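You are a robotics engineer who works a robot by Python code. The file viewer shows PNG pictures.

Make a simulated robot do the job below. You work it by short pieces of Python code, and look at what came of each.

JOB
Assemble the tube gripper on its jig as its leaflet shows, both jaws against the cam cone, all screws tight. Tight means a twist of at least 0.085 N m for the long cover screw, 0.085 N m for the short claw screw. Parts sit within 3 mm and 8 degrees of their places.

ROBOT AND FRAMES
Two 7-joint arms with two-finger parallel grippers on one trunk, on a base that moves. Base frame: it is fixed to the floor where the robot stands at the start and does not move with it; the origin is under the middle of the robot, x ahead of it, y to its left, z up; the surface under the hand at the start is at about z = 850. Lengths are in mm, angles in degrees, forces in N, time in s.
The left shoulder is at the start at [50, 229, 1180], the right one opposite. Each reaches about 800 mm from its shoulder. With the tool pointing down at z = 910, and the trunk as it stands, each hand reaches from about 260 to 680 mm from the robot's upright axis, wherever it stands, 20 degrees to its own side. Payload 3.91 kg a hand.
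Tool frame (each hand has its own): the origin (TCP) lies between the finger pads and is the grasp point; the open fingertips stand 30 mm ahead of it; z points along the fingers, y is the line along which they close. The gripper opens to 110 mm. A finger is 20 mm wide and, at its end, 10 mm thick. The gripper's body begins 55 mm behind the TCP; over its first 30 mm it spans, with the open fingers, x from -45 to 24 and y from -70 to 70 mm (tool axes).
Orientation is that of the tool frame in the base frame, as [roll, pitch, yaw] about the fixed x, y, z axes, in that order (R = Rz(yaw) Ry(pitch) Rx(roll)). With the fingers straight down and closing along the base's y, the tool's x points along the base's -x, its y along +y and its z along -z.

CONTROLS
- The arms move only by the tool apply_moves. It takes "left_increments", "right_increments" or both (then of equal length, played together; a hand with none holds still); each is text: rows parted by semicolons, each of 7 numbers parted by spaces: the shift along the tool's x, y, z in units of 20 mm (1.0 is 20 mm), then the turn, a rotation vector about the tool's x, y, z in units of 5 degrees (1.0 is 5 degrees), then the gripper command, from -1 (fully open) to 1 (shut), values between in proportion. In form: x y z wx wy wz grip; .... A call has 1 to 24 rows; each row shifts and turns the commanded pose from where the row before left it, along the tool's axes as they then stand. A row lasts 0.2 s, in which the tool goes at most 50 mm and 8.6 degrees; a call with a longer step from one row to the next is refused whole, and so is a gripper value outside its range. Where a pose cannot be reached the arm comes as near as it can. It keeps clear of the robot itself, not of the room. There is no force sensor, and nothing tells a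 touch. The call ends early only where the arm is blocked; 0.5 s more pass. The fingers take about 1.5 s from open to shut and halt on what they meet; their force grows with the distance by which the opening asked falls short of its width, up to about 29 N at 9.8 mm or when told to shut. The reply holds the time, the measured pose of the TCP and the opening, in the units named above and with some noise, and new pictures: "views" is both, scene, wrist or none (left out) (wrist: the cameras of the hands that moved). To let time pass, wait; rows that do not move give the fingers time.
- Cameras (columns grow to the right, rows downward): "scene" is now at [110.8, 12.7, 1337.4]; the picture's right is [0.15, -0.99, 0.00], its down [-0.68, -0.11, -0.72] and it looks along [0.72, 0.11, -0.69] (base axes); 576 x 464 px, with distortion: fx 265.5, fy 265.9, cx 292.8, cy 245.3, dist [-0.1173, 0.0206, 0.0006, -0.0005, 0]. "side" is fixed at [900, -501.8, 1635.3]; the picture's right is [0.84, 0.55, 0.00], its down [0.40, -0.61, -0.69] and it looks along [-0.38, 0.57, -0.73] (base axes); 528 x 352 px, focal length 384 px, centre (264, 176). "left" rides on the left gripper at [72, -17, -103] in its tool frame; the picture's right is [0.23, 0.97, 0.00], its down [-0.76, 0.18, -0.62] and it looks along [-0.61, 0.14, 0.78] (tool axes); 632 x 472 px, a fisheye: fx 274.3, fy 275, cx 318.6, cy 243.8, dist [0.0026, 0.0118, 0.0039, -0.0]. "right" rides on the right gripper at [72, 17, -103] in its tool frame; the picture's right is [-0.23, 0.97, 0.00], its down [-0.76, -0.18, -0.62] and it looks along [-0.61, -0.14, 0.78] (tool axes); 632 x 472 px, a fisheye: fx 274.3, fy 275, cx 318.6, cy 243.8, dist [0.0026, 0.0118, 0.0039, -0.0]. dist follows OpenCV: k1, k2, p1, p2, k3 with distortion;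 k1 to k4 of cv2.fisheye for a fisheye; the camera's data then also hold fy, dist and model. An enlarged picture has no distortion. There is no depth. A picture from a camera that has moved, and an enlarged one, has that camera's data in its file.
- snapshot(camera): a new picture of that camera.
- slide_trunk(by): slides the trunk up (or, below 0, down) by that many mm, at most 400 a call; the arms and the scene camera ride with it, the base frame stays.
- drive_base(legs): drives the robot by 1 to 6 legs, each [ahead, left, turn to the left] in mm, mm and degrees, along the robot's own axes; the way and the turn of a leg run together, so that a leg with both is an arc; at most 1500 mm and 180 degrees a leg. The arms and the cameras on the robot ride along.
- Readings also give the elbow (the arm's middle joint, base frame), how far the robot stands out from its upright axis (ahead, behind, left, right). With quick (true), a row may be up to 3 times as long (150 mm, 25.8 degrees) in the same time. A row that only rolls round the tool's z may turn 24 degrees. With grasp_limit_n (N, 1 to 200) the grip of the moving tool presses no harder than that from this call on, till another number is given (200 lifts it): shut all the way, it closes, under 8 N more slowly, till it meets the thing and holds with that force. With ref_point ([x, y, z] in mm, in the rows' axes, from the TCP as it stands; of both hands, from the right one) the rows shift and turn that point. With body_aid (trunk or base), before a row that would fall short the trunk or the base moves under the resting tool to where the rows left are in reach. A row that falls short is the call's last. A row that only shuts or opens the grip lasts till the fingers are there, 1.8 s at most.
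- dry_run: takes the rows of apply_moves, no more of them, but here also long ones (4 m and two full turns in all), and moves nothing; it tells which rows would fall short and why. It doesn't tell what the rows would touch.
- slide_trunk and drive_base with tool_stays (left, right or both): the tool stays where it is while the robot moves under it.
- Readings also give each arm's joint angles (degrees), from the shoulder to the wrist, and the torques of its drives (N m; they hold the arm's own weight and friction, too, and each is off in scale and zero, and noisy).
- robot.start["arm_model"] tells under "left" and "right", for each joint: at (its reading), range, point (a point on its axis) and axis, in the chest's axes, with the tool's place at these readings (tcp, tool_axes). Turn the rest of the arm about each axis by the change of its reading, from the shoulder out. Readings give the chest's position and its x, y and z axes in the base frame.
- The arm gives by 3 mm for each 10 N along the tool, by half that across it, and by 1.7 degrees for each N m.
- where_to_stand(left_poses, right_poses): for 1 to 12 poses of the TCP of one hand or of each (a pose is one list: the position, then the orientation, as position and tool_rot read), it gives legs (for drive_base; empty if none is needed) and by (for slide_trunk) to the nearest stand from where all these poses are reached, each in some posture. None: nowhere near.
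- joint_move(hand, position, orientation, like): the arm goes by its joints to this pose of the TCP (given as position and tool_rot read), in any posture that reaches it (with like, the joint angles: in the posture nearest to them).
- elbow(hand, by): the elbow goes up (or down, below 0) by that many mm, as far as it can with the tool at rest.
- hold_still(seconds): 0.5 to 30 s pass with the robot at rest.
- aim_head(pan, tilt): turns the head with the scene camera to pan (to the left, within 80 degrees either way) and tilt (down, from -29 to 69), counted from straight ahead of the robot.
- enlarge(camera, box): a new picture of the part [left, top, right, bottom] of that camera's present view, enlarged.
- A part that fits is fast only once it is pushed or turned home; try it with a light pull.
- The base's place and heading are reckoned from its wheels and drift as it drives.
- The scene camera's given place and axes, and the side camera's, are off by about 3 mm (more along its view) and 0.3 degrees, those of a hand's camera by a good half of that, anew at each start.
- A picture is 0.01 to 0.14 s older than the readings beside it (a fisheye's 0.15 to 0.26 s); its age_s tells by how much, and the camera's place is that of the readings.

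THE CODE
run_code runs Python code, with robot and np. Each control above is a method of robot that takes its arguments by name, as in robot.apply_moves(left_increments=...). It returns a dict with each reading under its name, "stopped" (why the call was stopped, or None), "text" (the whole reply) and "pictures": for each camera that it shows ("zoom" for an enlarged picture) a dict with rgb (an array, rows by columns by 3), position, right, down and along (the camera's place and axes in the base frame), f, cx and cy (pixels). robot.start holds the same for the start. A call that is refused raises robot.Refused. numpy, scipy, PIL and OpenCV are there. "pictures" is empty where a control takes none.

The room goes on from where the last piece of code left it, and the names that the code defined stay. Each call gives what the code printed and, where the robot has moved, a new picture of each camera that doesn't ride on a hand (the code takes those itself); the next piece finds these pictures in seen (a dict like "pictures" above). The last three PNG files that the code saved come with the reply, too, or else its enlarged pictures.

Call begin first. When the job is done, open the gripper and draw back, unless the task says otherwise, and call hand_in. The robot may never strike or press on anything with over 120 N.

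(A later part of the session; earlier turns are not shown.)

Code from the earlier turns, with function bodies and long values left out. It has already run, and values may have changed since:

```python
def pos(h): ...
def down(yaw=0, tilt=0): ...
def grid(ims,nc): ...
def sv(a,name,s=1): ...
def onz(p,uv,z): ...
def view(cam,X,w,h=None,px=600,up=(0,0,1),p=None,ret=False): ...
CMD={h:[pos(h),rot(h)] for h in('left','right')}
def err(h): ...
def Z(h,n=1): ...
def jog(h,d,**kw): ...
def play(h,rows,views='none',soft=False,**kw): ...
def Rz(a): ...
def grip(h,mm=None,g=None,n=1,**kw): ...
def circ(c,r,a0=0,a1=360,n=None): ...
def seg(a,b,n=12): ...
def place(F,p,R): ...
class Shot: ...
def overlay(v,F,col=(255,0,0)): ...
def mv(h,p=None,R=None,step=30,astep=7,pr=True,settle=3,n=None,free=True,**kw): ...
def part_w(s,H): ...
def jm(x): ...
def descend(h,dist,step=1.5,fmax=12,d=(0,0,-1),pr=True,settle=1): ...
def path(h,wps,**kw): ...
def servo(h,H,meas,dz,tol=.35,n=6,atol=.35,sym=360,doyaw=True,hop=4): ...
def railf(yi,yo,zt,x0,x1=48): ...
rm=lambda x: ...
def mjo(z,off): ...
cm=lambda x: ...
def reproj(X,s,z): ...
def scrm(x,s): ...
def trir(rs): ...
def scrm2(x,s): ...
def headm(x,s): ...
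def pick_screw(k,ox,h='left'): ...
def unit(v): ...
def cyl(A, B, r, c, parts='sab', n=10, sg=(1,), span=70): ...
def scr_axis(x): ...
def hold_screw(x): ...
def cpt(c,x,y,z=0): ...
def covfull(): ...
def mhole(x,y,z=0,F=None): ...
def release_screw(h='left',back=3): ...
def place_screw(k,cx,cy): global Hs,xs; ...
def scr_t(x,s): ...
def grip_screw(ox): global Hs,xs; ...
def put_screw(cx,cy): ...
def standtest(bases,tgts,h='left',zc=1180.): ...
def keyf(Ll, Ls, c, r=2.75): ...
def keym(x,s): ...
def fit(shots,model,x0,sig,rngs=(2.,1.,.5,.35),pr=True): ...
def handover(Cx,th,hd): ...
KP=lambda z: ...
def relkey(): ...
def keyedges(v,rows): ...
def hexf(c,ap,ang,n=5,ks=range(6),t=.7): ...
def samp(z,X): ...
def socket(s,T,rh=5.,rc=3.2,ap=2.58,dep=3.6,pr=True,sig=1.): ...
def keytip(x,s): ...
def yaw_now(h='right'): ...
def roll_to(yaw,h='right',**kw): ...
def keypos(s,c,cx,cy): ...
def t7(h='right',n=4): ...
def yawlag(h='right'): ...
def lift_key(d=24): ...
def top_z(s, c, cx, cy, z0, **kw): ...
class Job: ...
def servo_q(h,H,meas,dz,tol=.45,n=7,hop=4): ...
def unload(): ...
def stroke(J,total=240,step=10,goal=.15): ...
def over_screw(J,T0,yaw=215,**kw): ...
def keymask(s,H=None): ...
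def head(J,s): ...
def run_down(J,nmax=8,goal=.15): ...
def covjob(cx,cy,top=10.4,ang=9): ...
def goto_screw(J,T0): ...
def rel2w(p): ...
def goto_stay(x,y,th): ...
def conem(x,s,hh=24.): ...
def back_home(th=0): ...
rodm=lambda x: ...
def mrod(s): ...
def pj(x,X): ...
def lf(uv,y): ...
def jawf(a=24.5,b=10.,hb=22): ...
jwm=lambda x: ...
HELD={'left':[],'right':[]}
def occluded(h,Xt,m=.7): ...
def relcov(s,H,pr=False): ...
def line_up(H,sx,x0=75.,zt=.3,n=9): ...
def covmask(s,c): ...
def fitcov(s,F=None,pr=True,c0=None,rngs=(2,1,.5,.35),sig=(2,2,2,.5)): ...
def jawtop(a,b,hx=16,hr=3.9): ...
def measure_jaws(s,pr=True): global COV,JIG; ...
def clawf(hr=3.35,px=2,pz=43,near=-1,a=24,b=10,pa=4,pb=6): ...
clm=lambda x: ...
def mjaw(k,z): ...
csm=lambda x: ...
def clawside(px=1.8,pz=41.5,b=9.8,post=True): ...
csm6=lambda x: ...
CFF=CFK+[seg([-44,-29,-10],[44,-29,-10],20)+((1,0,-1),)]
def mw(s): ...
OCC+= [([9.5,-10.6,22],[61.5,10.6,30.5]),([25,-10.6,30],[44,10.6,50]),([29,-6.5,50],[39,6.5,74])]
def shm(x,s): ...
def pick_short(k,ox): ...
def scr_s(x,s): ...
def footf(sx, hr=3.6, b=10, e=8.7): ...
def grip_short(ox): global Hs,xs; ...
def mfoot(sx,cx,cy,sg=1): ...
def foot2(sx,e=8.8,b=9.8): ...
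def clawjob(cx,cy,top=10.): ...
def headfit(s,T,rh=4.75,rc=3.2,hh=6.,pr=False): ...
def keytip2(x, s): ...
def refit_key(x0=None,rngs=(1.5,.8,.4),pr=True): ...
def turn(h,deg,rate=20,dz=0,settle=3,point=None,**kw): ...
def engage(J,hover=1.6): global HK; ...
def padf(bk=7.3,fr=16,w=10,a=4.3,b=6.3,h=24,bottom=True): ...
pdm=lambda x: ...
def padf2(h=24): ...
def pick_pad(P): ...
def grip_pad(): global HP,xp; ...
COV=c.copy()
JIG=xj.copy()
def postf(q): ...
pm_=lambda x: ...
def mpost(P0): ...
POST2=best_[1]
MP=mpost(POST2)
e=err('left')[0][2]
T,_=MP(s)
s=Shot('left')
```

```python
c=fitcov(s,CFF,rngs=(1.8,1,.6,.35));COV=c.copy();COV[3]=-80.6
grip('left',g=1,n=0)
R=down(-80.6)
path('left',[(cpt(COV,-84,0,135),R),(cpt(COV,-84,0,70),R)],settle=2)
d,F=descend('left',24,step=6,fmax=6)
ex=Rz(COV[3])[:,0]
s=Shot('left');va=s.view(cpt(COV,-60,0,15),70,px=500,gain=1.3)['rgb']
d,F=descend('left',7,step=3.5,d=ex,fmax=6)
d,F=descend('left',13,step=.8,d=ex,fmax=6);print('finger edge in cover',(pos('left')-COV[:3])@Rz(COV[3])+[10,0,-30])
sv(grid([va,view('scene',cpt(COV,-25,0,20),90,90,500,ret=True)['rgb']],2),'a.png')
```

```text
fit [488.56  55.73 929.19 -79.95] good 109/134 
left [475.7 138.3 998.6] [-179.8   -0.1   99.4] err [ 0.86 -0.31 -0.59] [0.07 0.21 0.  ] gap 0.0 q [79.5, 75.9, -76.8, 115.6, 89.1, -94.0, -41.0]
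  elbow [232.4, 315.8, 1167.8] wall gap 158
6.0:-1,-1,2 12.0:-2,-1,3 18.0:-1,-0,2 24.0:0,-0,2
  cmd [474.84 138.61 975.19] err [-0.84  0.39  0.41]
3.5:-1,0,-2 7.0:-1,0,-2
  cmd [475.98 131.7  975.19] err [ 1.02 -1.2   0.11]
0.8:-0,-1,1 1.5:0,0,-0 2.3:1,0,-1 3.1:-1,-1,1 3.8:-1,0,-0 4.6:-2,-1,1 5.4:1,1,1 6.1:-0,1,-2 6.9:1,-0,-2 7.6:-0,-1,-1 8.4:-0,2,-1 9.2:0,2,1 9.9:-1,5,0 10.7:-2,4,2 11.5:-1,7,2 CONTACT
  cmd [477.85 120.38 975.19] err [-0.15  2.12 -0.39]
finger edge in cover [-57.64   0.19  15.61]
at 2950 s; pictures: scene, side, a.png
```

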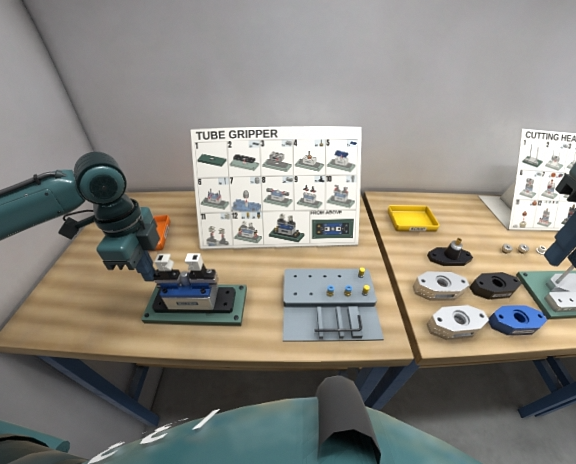

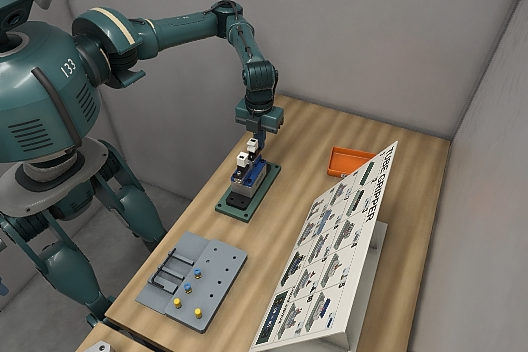

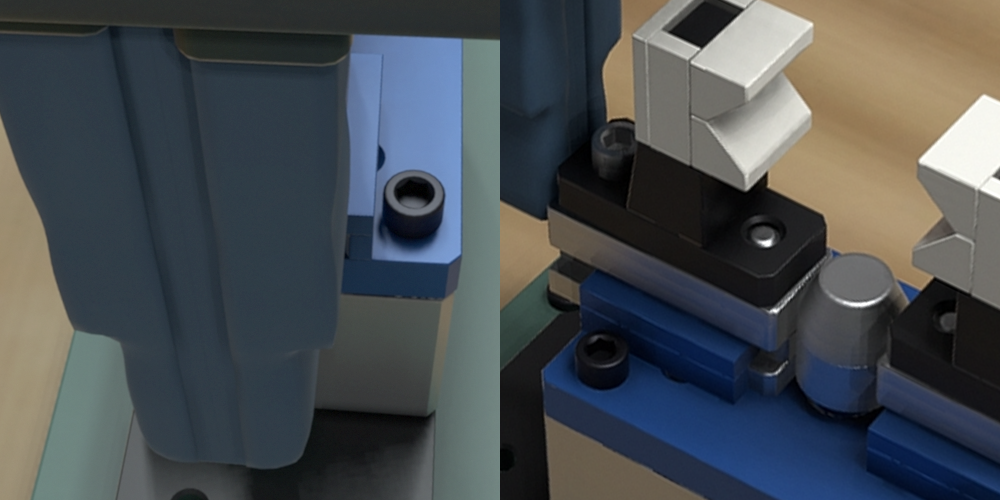

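```python
jog('left',-ex*12,step=6,pr=False,free=False,settle=0);jog('left',[0,0,105],pr=False,settle=0)
grip('left',24,n=0)
RS=down(-81,-20)
path('left',[([540,-120,1085],RS),(np.array([560,-303,895])-RS@[0,0,85],RS)],settle=3)
s=Shot('left');v=s.view([575,-290,882],110,px=800,gain=1.3);sv(v,'a.png')
```

```text
left [ 555.6 -274.2  974.3] [-179.8   19.9   99. ] err [ 0.13  0.08 -0.52] [ 0.06  0.18 -0.06] gap 24.0 q [78.2, 13.5, -80.7, 87.6, 81.3, -76.3, -8.6]
  elbow [440.4, 69.7, 1126.3] wall gap 430
at 2957 s; pictures: scene, side, a.png
```

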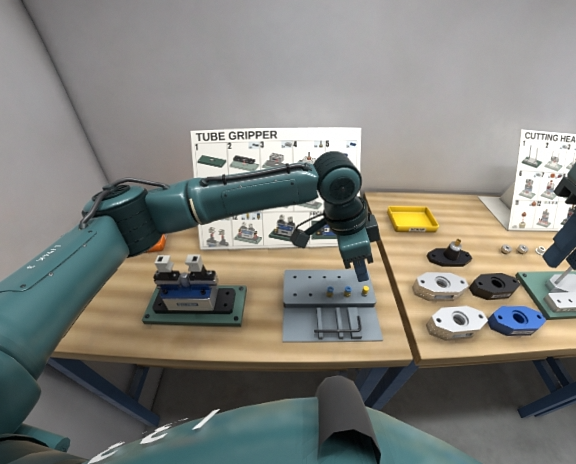

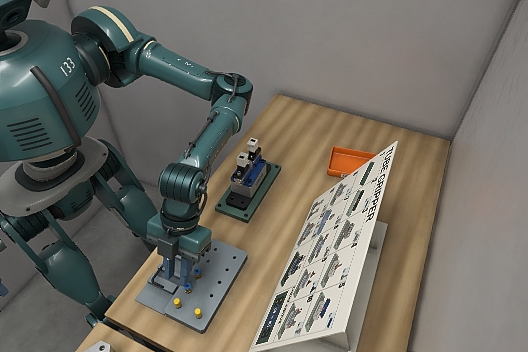

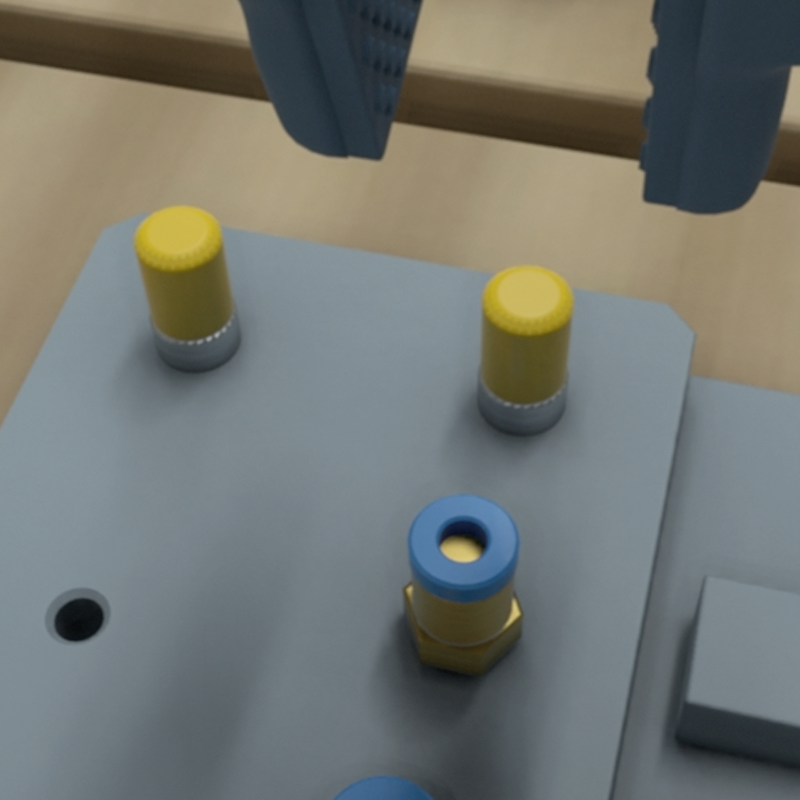

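```python
def silf(A,u,c,r=5.7,rc=6.0,hc=5.,h=24.5,stem=None):
    # A: middle of the collar's underside, u: up along the part
    A=np.array(A,float)
    F=cyl(A+u*(hc+1),A+u*(h-2.5),r,c,'s',sg=())+cyl(A+u*.3,A+u*hc,rc,c,'a',sg=(),span=70)+cyl(A+u*(hc+.3),A+u*(h-1.1),r-.15,c,'ab',sg=(),span=65)
    if stem: F+=cyl(A-u*(stem[1]-.4),A-u*(stem[1]-2),stem[0],c,'as',sg=(),n=4,span=60)
    return F
UZ=np.array([0,0,1.])
slm=lambda x,s:silf(x[:3],UZ,s.p['position'],*x[3:7])
SIL=[];F=[]
for uv in[(527,298),(179,238)]:
    T=onz(v,uv,894.8).ravel()
    x=fit(s,slm,[T[0],T[1],870.3,5.7,6,5,24.5],[2,2,0,.3,.3,1,1],rngs=(2,1,.6,.35));SIL.append(x);F+=slm(x,s)
sv(overlay(s.view([582,-300,882],80,px=800,gain=1.3),F),'a.png')
```

```text
fit [ 562.1  -304.28  870.3     6.09    6.41    7.17   24.28] good 56/56 0:10/0.02 1:10/0.00 2:12/0.01 3:12/0.04 4:12/0.02
fit [ 611.67 -297.03  870.3     6.09    6.43    7.07   24.26] good 56/56 0:10/0.02 1:10/0.01 2:12/0.01 3:12/0.03 4:12/0.01
at 2957 s; pictures: a.png
```

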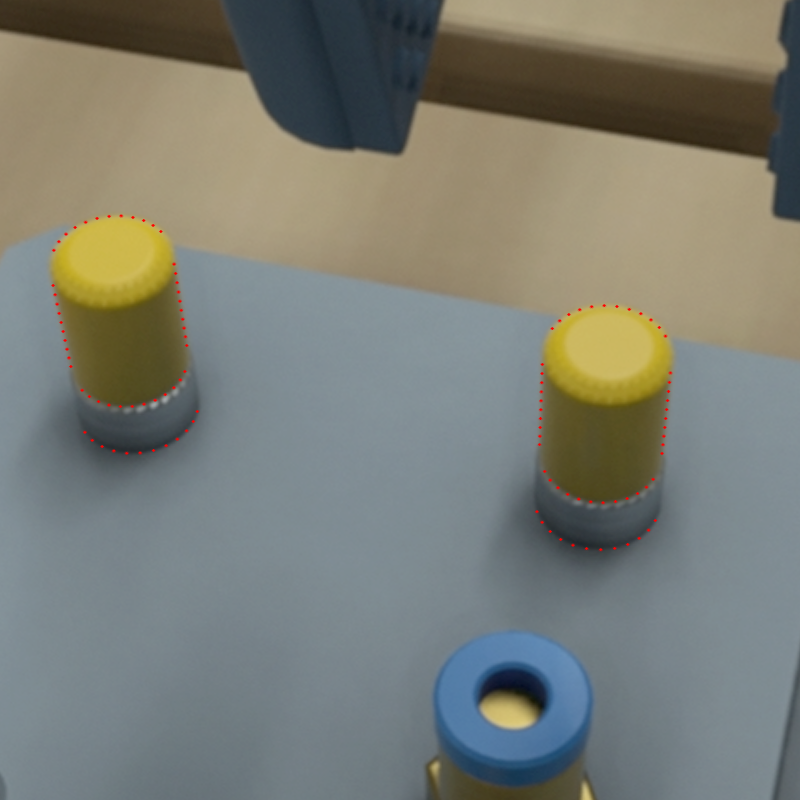

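```python
SG=(6.09,6.42,7.1,24.27)
def pick_tilt(h,A,R,model,x0,sig,zg=17.,op=24):
    grip(h,op,n=0);Gp=np.array(A)+[0,0,zg]
    mv(h,Gp-R@[0,0,20+60],R,pr=False,settle=0)
    mv(h,Gp-R@[0,0,20+30],R,pr=False,settle=4,step=10)
    s=Shot(h);x=fit(s,model,x0,sig,rngs=(2,1,.6,.35));pick_tilt.v=overlay(s.view(x[:3]+[0,0,12],44,px=400,gain=1.3),model(x,s))['rgb'];pick_tilt.x=x
    t=x[:3]+[0,0,zg]-R@[0,0,20];p=CMD[h][0]+t-s.P;mv(h,p-R@[0,0,24],pr=False,settle=1)
    d,F=descend(h,24,step=6,fmax=8,d=R[:,2]);assert d>23.9
    print('gap',grip(h,g=1,n=3))
    d,F=descend(h,12,step=2,d=(0,0,1),fmax=15);assert d>11.9
    jog(h,[0,0,45],settle=4,pr=False)
pick_tilt('left',SIL[0][:3],RS,lambda x,s:silf(x[:3],UZ,s.p['position'],*SG),SIL[0][:3],[2,2,.3])
s=Shot('left','t');v=s.view([3,0,30],50,px=400,gain=1.3,up=(0,0,-1))
sv(grid([pick_tilt.v,v['rgb'],view('side',pos('left')-[0,0,25],60,60,400,ret=True)['rgb']],3),'a.png')
```

```text
fit [ 562.13 -303.87  870.5 ] good 56/56 0:10/0.03 1:10/0.03 2:12/0.03 3:12/0.05 4:12/0.05
6.0:-1,0,1 12.0:-0,0,-0 18.0:1,1,1 24.0:1,1,0
  cmd [ 561.9  -296.81  906.88] err [-0.3   0.61 -1.08]
gap 11.3
2.0:1,-2,-2 4.0:-1,-1,-1 6.0:1,-1,-1 8.0:-1,0,-0 10.0:1,-1,-1 12.0:-0,-0,-1
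  cmd [ 561.9  -296.81  918.88] err [ 0.6   0.11 -0.38]
at 2969 s; pictures: scene, side, a.png
```

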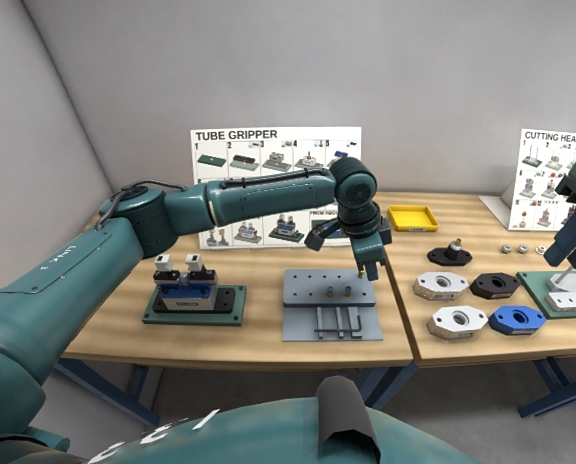

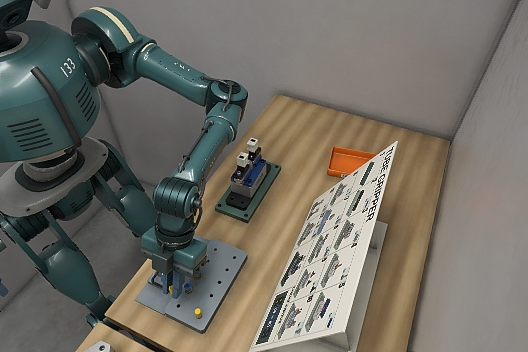

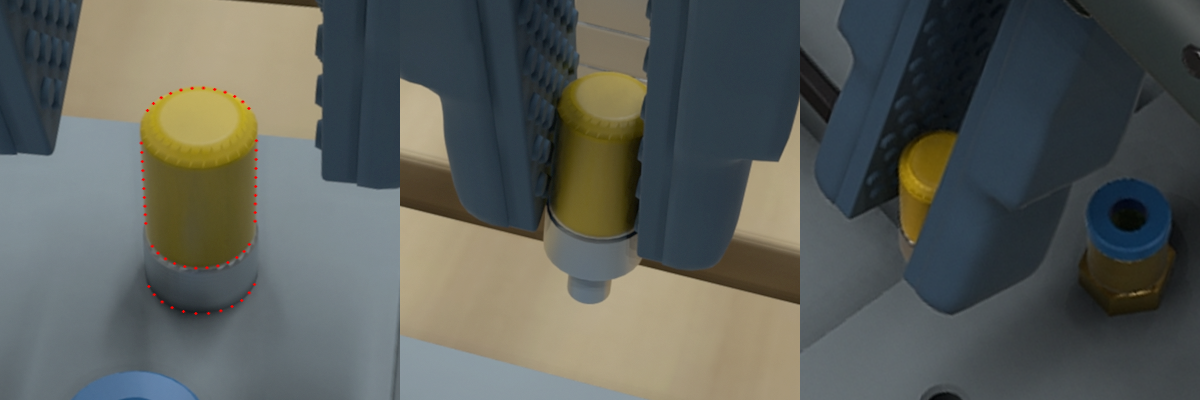

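```python
def uax(t,r=0): return -unit([np.tan(np.radians(t)),np.tan(np.radians(r)),1.])
def grip_sil(stem=None):
    global HSL,xsl
    s=Shot('left','t');m=lambda x,s:silf(x[:3],uax(x[3]),s.p['position'],*SG,stem=(x[4],x[5]))
    x=fit(s,m,[5.8,0,36,20,2.5,8] if stem is None else [5.8,0,36,20,*stem],[1.5,.3,1,1,.2,1.5] if stem is None else [1.5,.3,1,1,0,0],rngs=(2,1,.6,.35));xsl=x
    grip_sil.v=overlay(s.view([3,0,30],40,px=400,gain=1.3,up=(0,0,-1)),m(x,s))['rgb']
    u=uax(x[3]);HSL=(x[:3]-u*x[5],np.c_[np.cross([0,1,0],u),[0,1,0],u]);print('tip',HSL[0])
    HELD['left']=[([-8,-6.5,11],[8,6.5,27]),([-4,-6.6,27],[12.3,6.6,38.5]),([3,-2.8,36],[11.5,2.8,45])]
grip_sil();sv(grip_sil.v,'a.png',1.6)
```

```text
fit [ 6.6  -0.07 35.86 18.91  2.84  8.37] good 43/56 2:11/0.04 3:10/0.13 4:7/0.11 5:4/0.03 6:4/0.02 7:12/0.00
tip [ 9.31 -0.07 43.78]
at 2969 s; pictures: a.png
```

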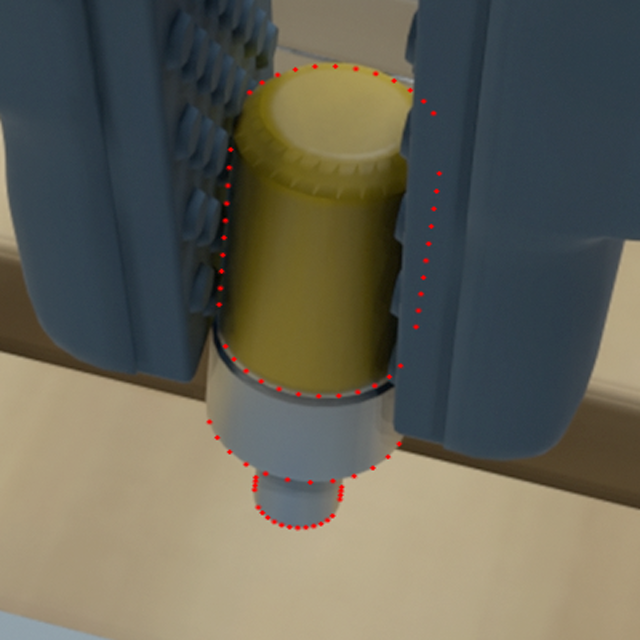

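```python
RS=down(-80.6,-20)
def tipto(H,R,T): return np.array(T)-R@H[0]
T=cpt(COV,-70,15,-50)
P1=tipto(HSL,RS,cpt(COV,-92,15,-50+24));print(P1)
path('left',[([545,-250,1090],RS),([P1[0],P1[1],1090],RS),(P1+[0,0,60],RS),(P1,RS)],settle=2)
play('left',Z('left',2))
s=Shot('left'); xj=fit(s,jm,JIG,[4,4,3,1],rngs=(4,2,1,.5,.35))
v=s.view(cpt(COV,-70,0,-45),80,px=800,gain=1.8)
for y in(15,-15): overlay(v,[circ(cpt(COV,-70,y,-50),3.2,n=20)])
sv(v,'a.png')
```

```text
[487.38 155.1  947.51]
left [486.8 155.8 945.7] [179.9  20.1  99.6] err [-0.58  0.7  -1.81] [-0.08 -0.11  0.23] gap 11.2 q [58.2, 82.0, -66.1, 105.9, 101.3, -73.2, -60.4]
  elbow [195.7, 321.3, 1160.3] wall gap 148
fit [488.64  54.07 865.66   8.51] good 50/60 0:20/0.00 1:13/0.00 2:18/0.05
at 2976 s; pictures: scene, side, a.png
```

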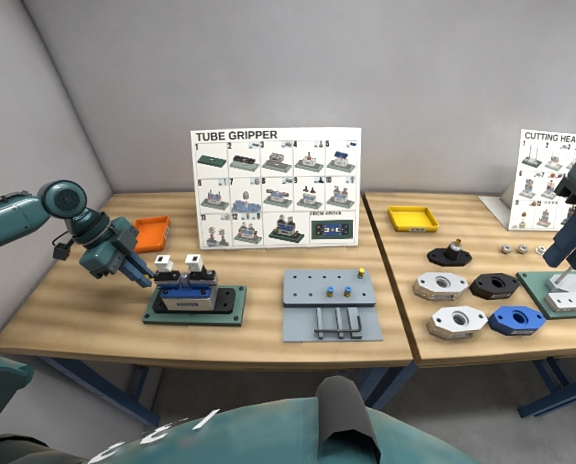

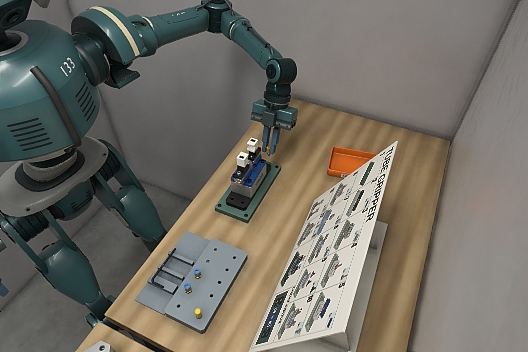

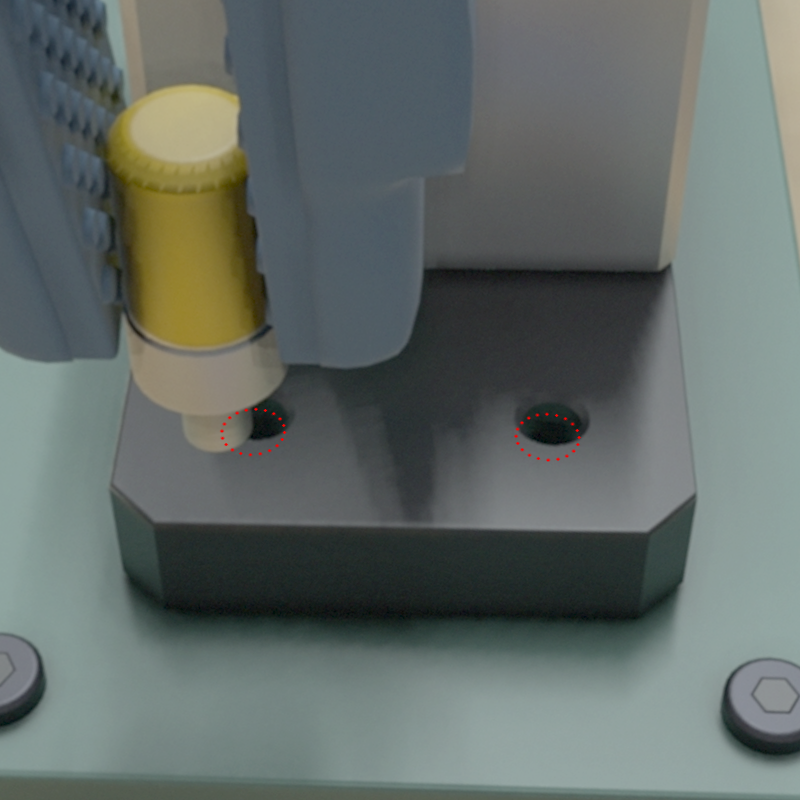

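```python
JIG=xj.copy()
def endf(r=3.8,e=14,w=29,hy=15,t=12):
    # origin between the two holes on the plate's top, +x towards the middle of the plate
    return [circ([0,hy,0],r,n=24),circ([0,-hy,0],r,n=24),seg([-e,w-6.5,-.15],[-e,-w+6.5,-.15],16),seg([-e+6.5,w,-.15],[20,w,-.15],12),seg([20,-w,-.15],[-e+6.5,-w,-.15],12),
            seg([-e+.6,w-4.4,-.15],[-e+4.4,w-.6,-.15],5),seg([-e+.6,-w+4.4,-.15],[-e+4.4,-w+.6,-.15],5)]
em=lambda x:place(endf(*x[4:8]),x[:3],x[3])
x0=[*(xj[:3]+Rz(xj[3])@[0,70,14]),xj[3]-90,3.8,14,29,15]
x=fit(s,em,x0,[2,2,0,1,.4,1.5,.5,.3],rngs=(2,1,.6,.35));EL=x.copy();print((x[:3]-xj[:3])@Rz(xj[3]))
sv(overlay(s.view(x[:3],72,px=800,gain=1.8),em(x)),'a.png')
```

```text
fit [476.86 123.4  879.66 -80.85   3.07  13.97  29.02  14.97] good 65/98 0:3/0.02 1:24/0.02 2:16/0.02 3:3/0.03 4:12/0.02 5:5/0.04 6:5/0.13
[-1.38 70.3  14.  ]
at 2976 s; pictures: a.png
```

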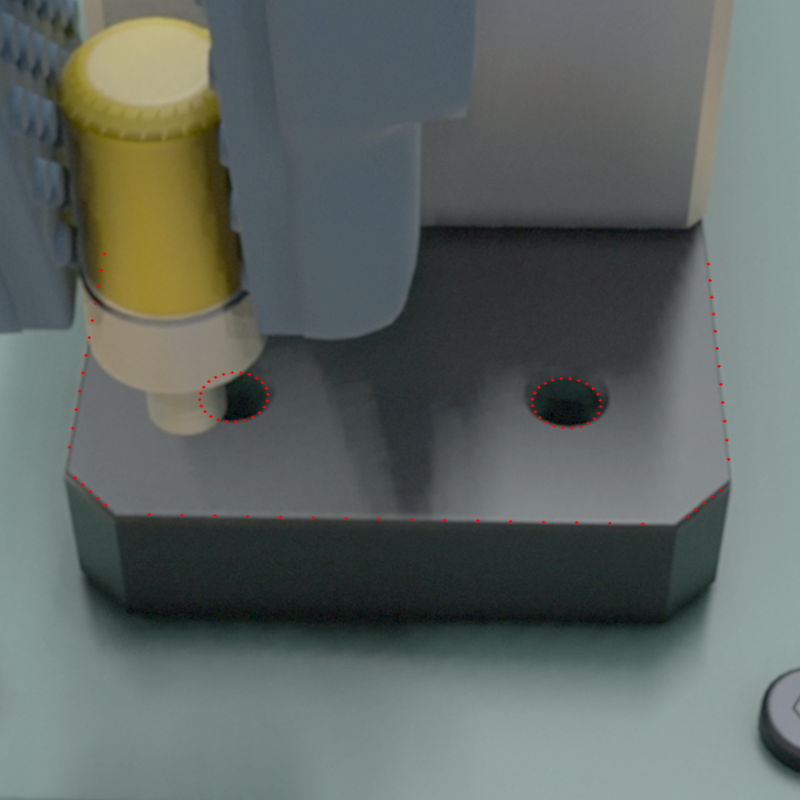

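```python
def mend(E,hy,r=3.07):
    def f(s):
        m=lambda x:place(endf(r,14,29,15),x[:3],x[3]);x=fit(s,m,E,[2,2,.8,.3],rngs=(2.5,1.2,.6,.35),pr=False);f.m=m(x);f.x=x
        print('   end',x.round(2),fit.good,fit.tot);return cpt(x,0,hy),x[3]
    return f
ME=mend(EL[:4],15)
servo('left',HSL,ME,12,tol=.8,n=2,doyaw=False)
servo('left',HSL,ME,2.2,tol=.4,n=6,doyaw=False,hop=3)
s=servo.s;v=overlay(s.view(servo.T+[0,0,5],30,px=500,gain=1.8),ME.m)
sv(grid([v['rgb'],view('side',servo.T+[0,0,10],60,60,500,ret=True)['rgb']],2),'a.png')
```

```text
end [476.87 123.4  879.71 -80.85] 61 98
  servo [  3.53 -23.19 -11.12] 0.0
   end [476.44 124.63 879.89 -80.85] 78 98
  servo [-0.19  1.05  0.35] 0.0
   end [476.45 124.61 879.88 -80.84] 79 98
  servo [-0.19  1.04 -9.46] 0.0
   end [477.03 124.16 879.54 -80.9 ] 60 98
  servo [ 0.84 -0.61 -0.56] 0.0
   end [476.6  124.13 879.71 -80.89] 63 98
  servo [-0.45  0.36 -0.23] 0.0
   end [476.19 124.42 880.16 -80.9 ] 65 98
  servo [-0.53  0.34  0.49] 0.0
   end [477.01 124.35 879.47 -80.83] 61 98
  servo [ 0.66  0.13 -0.02] 0.0
   end [476.79 124.38 880.01 -80.94] 62 98
  servo [-0.36  0.02 -0.1 ] 0.0
at 2984 s; pictures: scene, side, a.png
```

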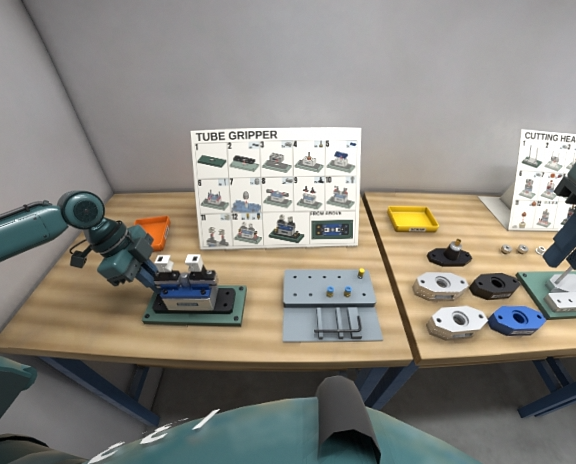

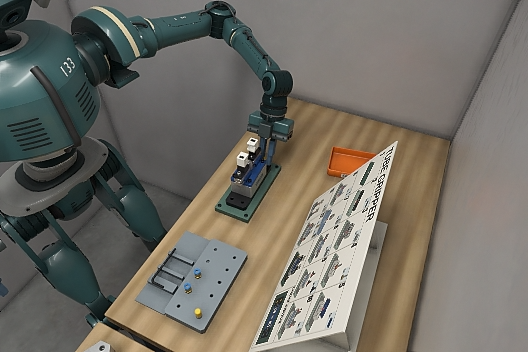

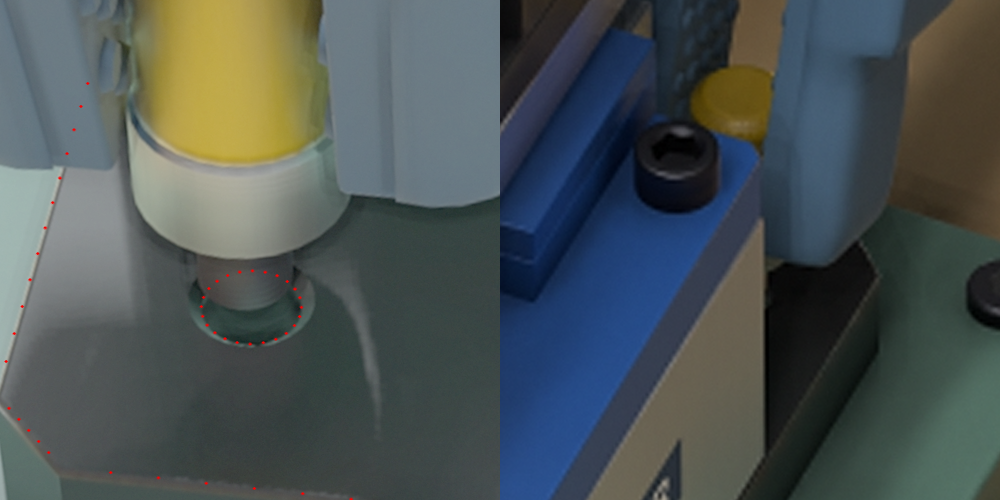

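```python
jog('left',[-.25,0,0],pr=False,free=False,settle=1)
d,F=descend('left',14,step=.8,fmax=8)
s=Shot('left');T,_=ME(s);print('tip',part_w(s,HSL)[0]-T)
v=overlay(s.view(T+[0,0,7],36,px=600,gain=1.8),ME.m);sv(v,'a.png')
```

```text
0.8:-1,-0,1 1.6:-2,-1,2 2.3:-1,-0,0 3.1:-0,1,2 3.9:-2,-1,1 4.7:-1,1,2 5.4:-0,0,1 6.2:-1,-0,1 7.0:-1,1,2 7.8:-1,0,1 8.6:-1,-0,-1 9.3:-3,-0,1 10.1:-2,-1,0 10.9:-2,0,5 11.7:-2,-1,4 12.4:-2,-0,7 13.2:-2,0,8 14.0:-2,-0,8 CONTACT
  cmd [490.85 133.1  912.53] err [-0.55  0.4   4.17]
   end [476.09 123.65 879.61 -80.96] 51 74
tip [-0.08  0.55 -7.18]
at 2995 s; pictures: scene, side, a.png
```

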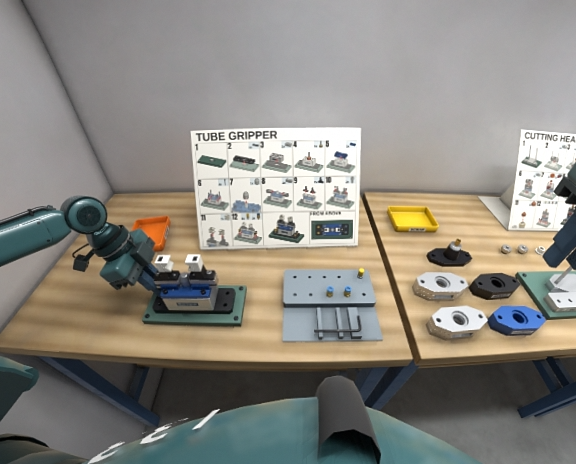

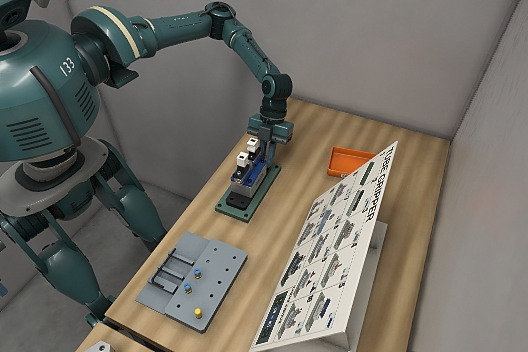

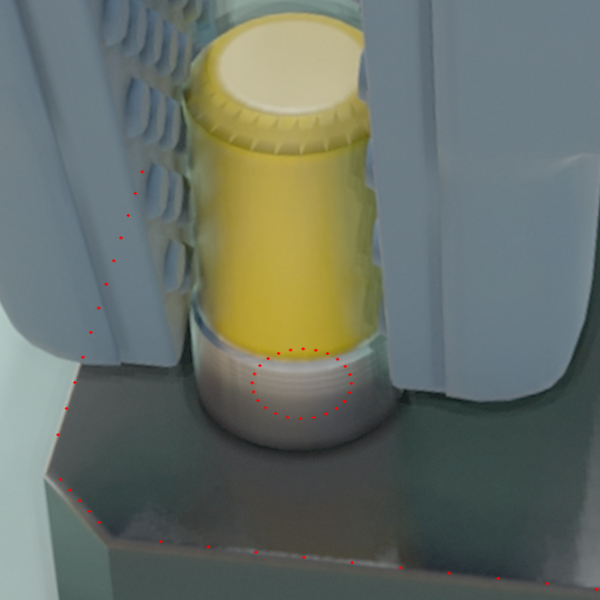

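```python
d,F=descend('left',8,step=1,fmax=12)
def pulltest(h,H,M,dist=5,fmax=5.5):
    s=Shot(h);T,_=M(s);a=part_w(s,H)[0]-T
    e=err(h)[0][2];jog(h,[0,0,e-1],step=3,pr=False,free=False);print(err(h)[0])
    d,F=descend(h,dist,step=.7,d=(0,0,1),fmax=fmax,settle=2)
    s=Shot(h);T,_=M(s);b=part_w(s,H)[0]-T;print('tip pressed',a,'pulled',b)
    return s,T,d
s,T,d=pulltest('left',HSL,ME)
v=overlay(s.view(T+[0,0,7],36,px=600,gain=1.8),ME.m);sv(v,'a.png')
```

```text
1.0:-1,0,2 2.0:-1,-2,4 3.0:-2,0,6 4.0:-2,0,8 5.0:-3,-0,10 6.0:-2,2,12 7.0:-4,3,13 CONTACT
  cmd [490.85 133.1  905.53] err [-0.55  0.4  11.17]
   end [477.06 124.08 879.77 -81.09] 52 74
[-0.55  0.4   1.  ]
0.6:-0,1,-3 1.2:-0,0,-2 1.9:-1,-1,-5 2.5:-1,0,-5 3.1:-1,-0,-8 CONTACT
  cmd [490.85 133.1  918.83] err [-0.45  0.4  -2.13]
   end [477.18 123.66 880.57 -81.06] 54 74
tip pressed [-0.04  0.58 -7.09] pulled [-0.12  0.61 -7.04]
at 3003 s; pictures: scene, side, a.png
```

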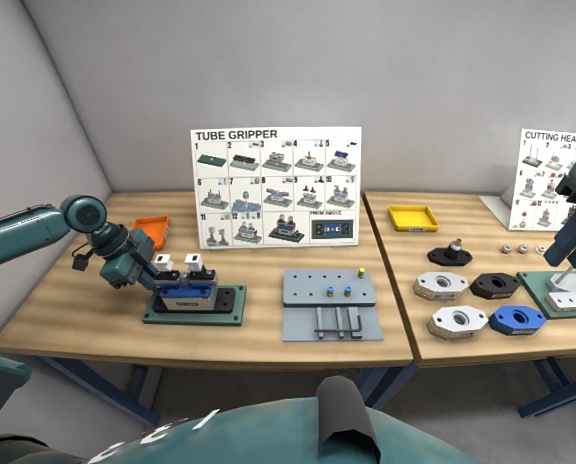

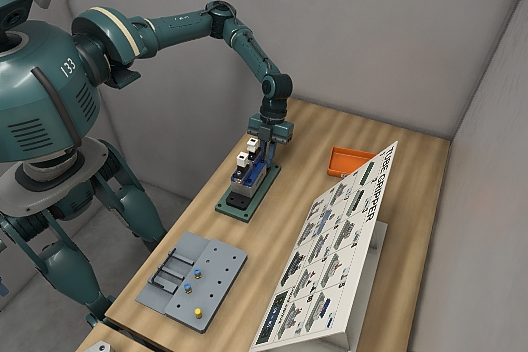

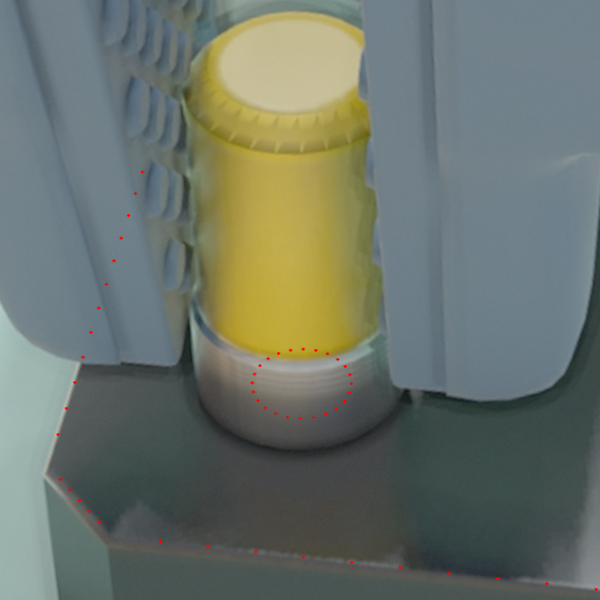

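```python
def let_go(h,op=20,back=45):
    jog(h,[0,0,err(h)[0][2]-.3],pr=False,free=False);grip(h,op,n=2);HELD[h]=[]
    R=CMD[h][1];o=unit(np.r_[-R[:2,2],0])
    jog(h,o*6+[0,0,14],step=7,pr=False,free=False,settle=0);jog(h,o*18+[0,0,back-14],pr=False,settle=4)
let_go('left')
def check_sil(hys):
    s=Shot('left');T,_=ME(s);E=ME.x;F=[]
    for hy in hys:
        A=cpt(E,0,hy);m=lambda x,s:silf(cpt(E,0,hy+x[1],x[0]),UZ,s.p['position'],*SG)
        x=fit(s,m,[0,0],[3,1],rngs=(2,1,.6,.35));F+=m(x,s)
    return overlay(s.view(E[:3]+[0,0,8],64,px=700,gain=1.6),F+ME.m)
sv(check_sil([15]),'a.png')
```

```text
end [477.39 123.53 879.42 -80.88] 67 98
fit [0.56 0.  ] good 46/56 0:10/0.16 1:10/0.09 2:12/0.12 3:12/0.05 4:12/0.04
at 3008 s; pictures: scene, side, a.png
```

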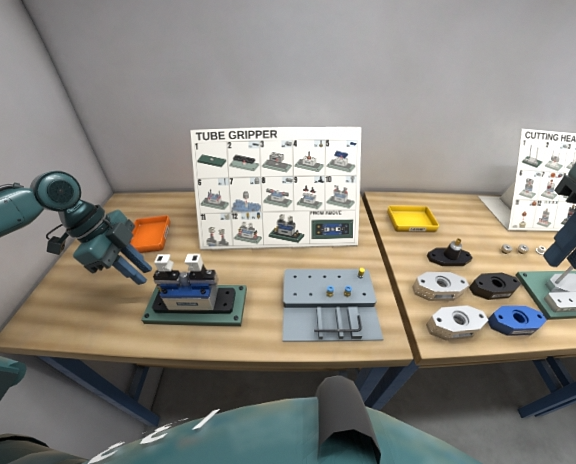

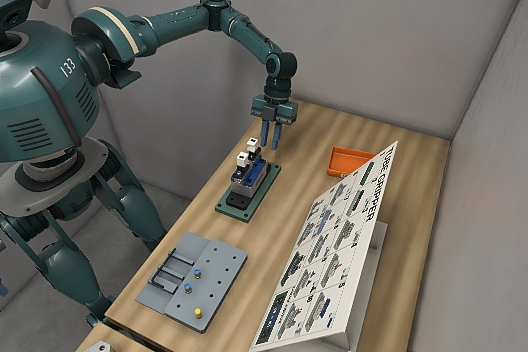

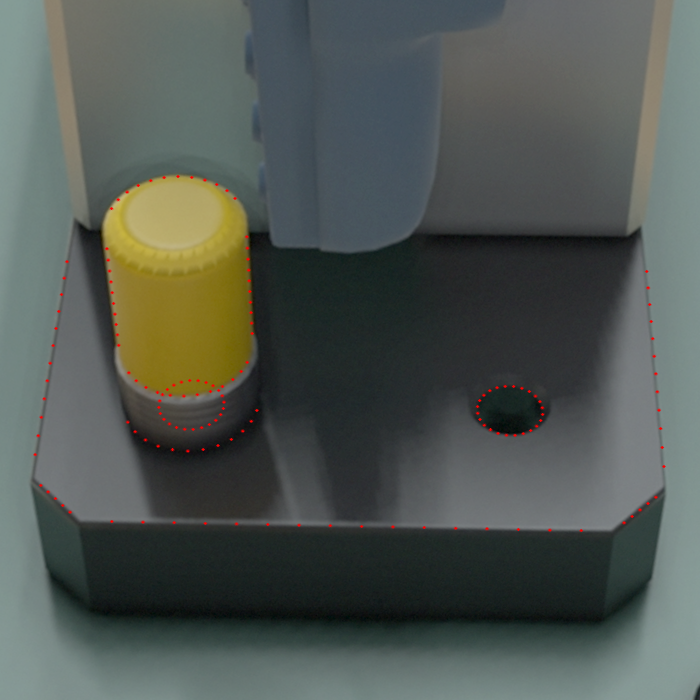

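```python
p=CMD['left'][0]
path('left',[([p[0],p[1]+10,1090],RS),([570,-220,1090],RS)],settle=0)
pick_tilt('left',SIL[1][:3],RS,lambda x,s:silf(x[:3],UZ,s.p['position'],*SG),SIL[1][:3],[2,2,.3])
grip_sil(stem=(2.84,8.0));sv(grid([pick_tilt.v,grip_sil.v],2),'a.png')
```

```text
left [ 569.6 -220.2 1087.8] [179.9  19.9  99.7] err [-0.4 -0.2 -2.2] [ 0.11 -0.08  0.33] gap 20.3 q [87.9, 19.9, -71.7, 89.2, 91.5, -88.0, -11.0]
  elbow [437.7, 102.7, 1178.0] wall gap 397
fit [ 612.21 -296.39  870.37] good 53/56 0:10/0.03 1:10/0.02 2:12/0.03 3:12/0.06 4:12/0.04
6.0:-1,1,0 12.0:-2,0,0 18.0:-1,1,1 24.0:-0,1,0
  cmd [ 611.39 -290.49  906.22] err [-0.99  0.69 -0.32]
gap 11.6
2.0:-1,1,-1 4.0:0,-0,0 6.0:2,-1,-1 8.0:0,0,1 10.0:1,-1,-1 12.0:1,-2,-1
  cmd [ 611.39 -290.49  918.22] err [-0.59 -1.01 -1.22]
fit [ 6.01 -0.19 35.06 20.43  2.84  8.  ] good 38/56 2:10/0.07 3:10/0.22 4:8/0.08 5:4/0.01 6:4/0.04 7:12/0.02
tip [ 8.8  -0.19 42.56]
at 3025 s; pictures: scene, side, a.png
```

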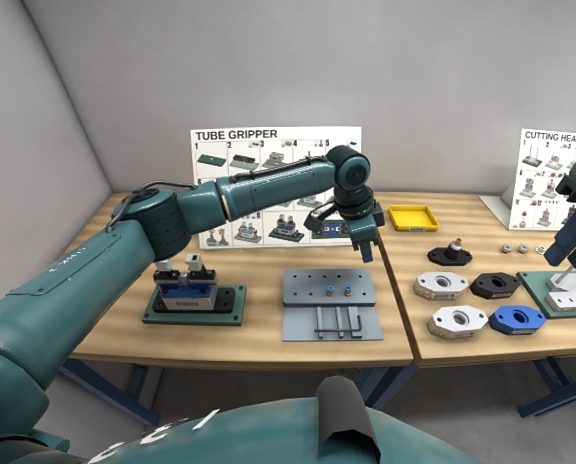

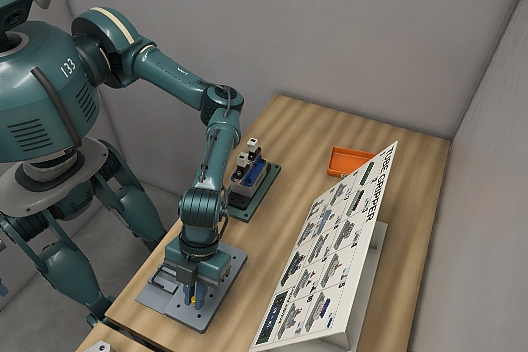

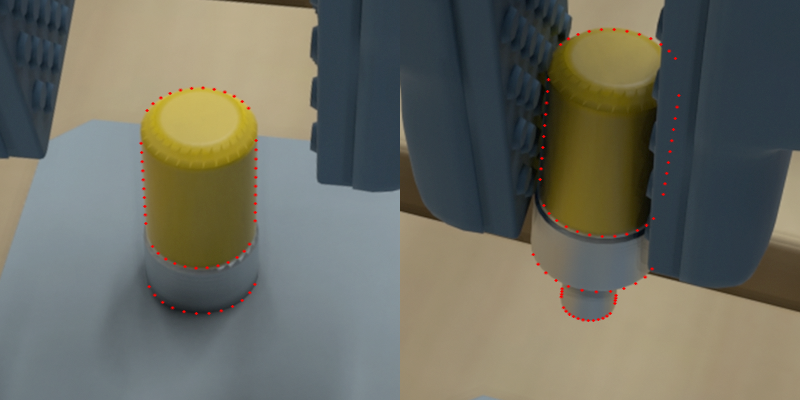

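```python
P1=tipto(HSL,RS,cpt(EL,-22,-15,26));print(P1)
path('left',[([570,-240,1090],RS),([P1[0],P1[1],1090],RS),(P1+[0,0,60],RS),(P1,RS)],settle=2)
play('left',Z('left',2))
def endf(r=3.8,e=14,w=29,hy=15,t=12):
    return [circ([0,k*hy,0],r,n=24) for k in HOLES]+[seg([-e,w-6.5,-.15],[-e,-w+6.5,-.15],16),seg([-e+6.5,w,-.15],[20,w,-.15],12),seg([20,-w,-.15],[-e+6.5,-w,-.15],12),
            seg([-e+.6,w-4.4,-.15],[-e+4.4,w-.6,-.15],5),seg([-e+.6,-w+4.4,-.15],[-e+4.4,-w+.6,-.15],5)]
HOLES=(-1,)
ME=mend(EL[:4],-15)
servo('left',HSL,ME,14,tol=.8,n=2,doyaw=False)
servo('left',HSL,ME,2.2,tol=.45,n=6,doyaw=False,hop=3)
s=servo.s;v=overlay(s.view(servo.T+[0,0,8],56,px=700,gain=1.8),ME.m);sv(v,'a.png')
```

```text
[457.72 148.97 948.66]
left [456.8 148.6 945.9] [-180.    19.8   99.5] err [-0.92 -0.37 -2.76] [0.2  0.03 0.1 ] gap 11.6 q [56.3, 87.1, -66.5, 113.2, 101.5, -70.2, -58.4]
  elbow [170.2, 324.4, 1173.9] wall gap 141
   end [476.79 124.91 878.82 -80.77] 47 74
  servo [  5.34 -20.03 -10.58] 0.0
   end [476.57 123.98 879.38 -80.71] 57 74
  servo [ 0.65 -0.15 -1.01] 0.0
   end [476.57 123.98 879.38 -80.7 ] 56 74
  servo [  0.66  -0.16 -12.81] 0.0
   end [477.   124.15 879.23 -80.55] 43 74
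  servo [-1.63 -0.92  0.21] 0.0
   end [476.91 124.29 880.29 -80.61] 44 74
  servo [-0.24  0.46  0.57] 0.0
   end [476.39 124.49 879.24 -80.61] 43 74
  servo [ 0.66  0.86 -0.06] 0.0
   end [476.4  124.86 879.68 -80.61] 46 74
  servo [ 0.89 -0.2  -0.06] 0.0
   end [477.41 124.63 879.71 -80.59] 46 74
  servo [-0.13 -0.24 -0.02] 0.0
at 3041 s; pictures: scene, side, a.png
```

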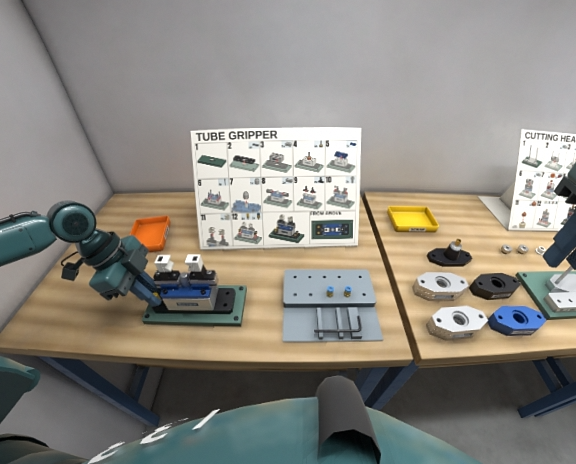

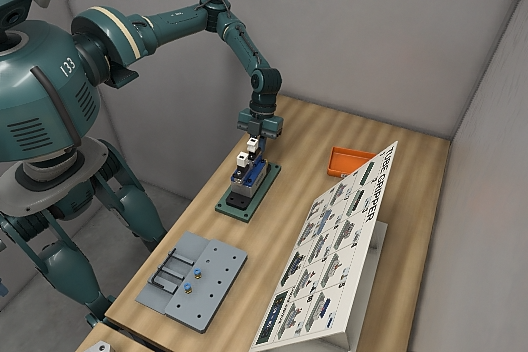

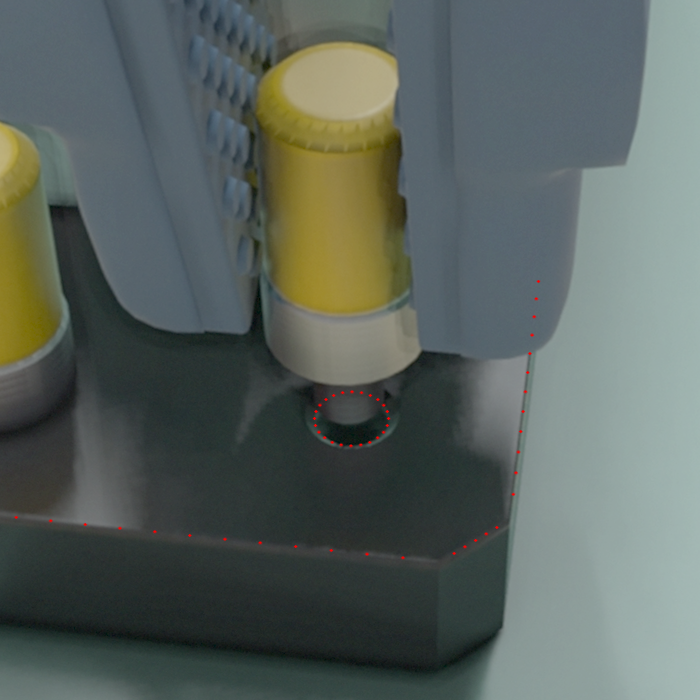

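```python
d,F=descend('left',24,step=.9,fmax=18)
s=Shot('left');T,_=ME(s);k=part_w(s,HSL)[0]-T;print('tip',k)
v=overlay(s.view(T+[0,0,9],50,px=600,gain=1.8),ME.m);sv(v,'a.png')
if k[2]<-6:
    s,T,d=pulltest('left',HSL,ME,fmax=4.5)
```

```text
0.9:2,0,0 1.8:2,0,0 2.7:2,-1,2 3.6:0,-1,0 4.4:1,-1,-2 5.3:-1,-1,1 6.2:1,0,0 7.1:1,-0,1 8.0:-0,-0,1 8.9:1,-1,-1 9.8:1,-1,1 10.7:1,-2,2 11.6:-0,-1,4 12.4:-2,-1,5 13.3:-2,-1,8 14.2:-3,-1,11 15.1:-5,-1,14 16.0:-4,-1,14 16.9:-4,-1,17 17.8:-5,-1,18 CONTACT
  cmd [462.99 128.65 907.89] err [-1.79 -0.35  7.11]
   end [476.72 123.72 879.22 -80.62] 35 50
tip [-0.33  0.72 -7.  ]
   end [476.71 123.71 879.24 -80.64] 34 50
[-1.69 -0.45  1.  ]
0.6:2,-0,-2 1.2:1,-2,-3 1.9:2,-2,-5 CONTACT
  cmd [462.99 128.65 915.87] err [-1.69 -0.45 -0.87]
   end [476.84 123.84 879.23 -80.62] 32 50
tip pressed [-0.33  0.72 -7.01] pulled [-0.36  0.68 -6.97]
at 3054 s; pictures: scene, side, a.png
```

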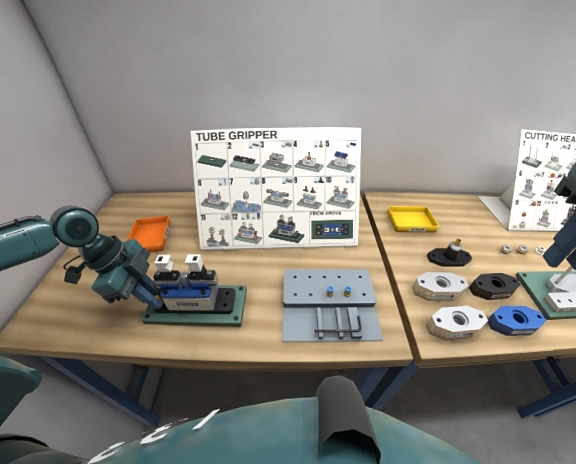

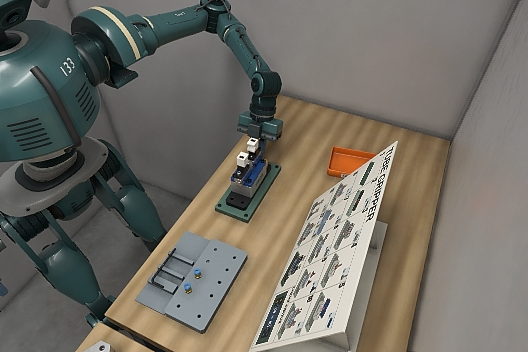

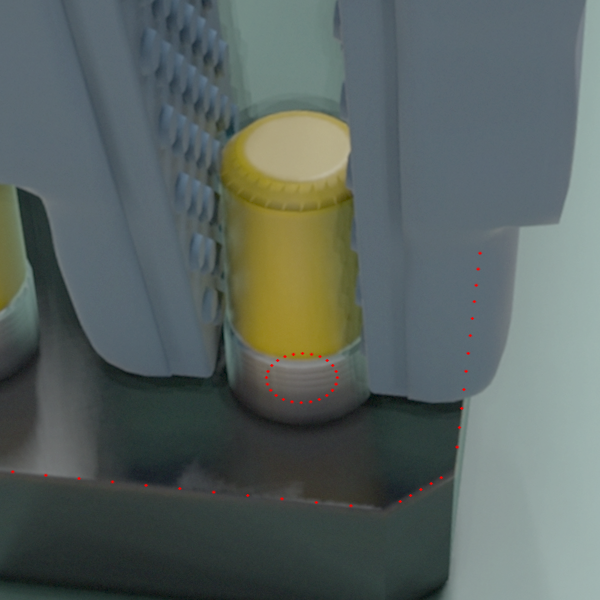

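```python
jog('left',[-1.2,-.2,0],pr=False,free=False,settle=1)
let_go('left',op=16);HOLES=();grip('left',70,n=1)
sv(check_sil([15,-15]),'a.png')
```

```text
end [476.74 124.32 879.41 -80.9 ] 48 50
fit [ 0.77 -0.19] good 50/56 0:10/0.11 1:10/0.10 2:11/0.08 3:12/0.09 4:12/0.04
fit [ 0.75 -0.24] good 41/56 0:10/0.16 1:10/0.17 2:12/0.06 3:12/0.05 4:12/0.04
at 3060 s; pictures: scene, side, a.png
```

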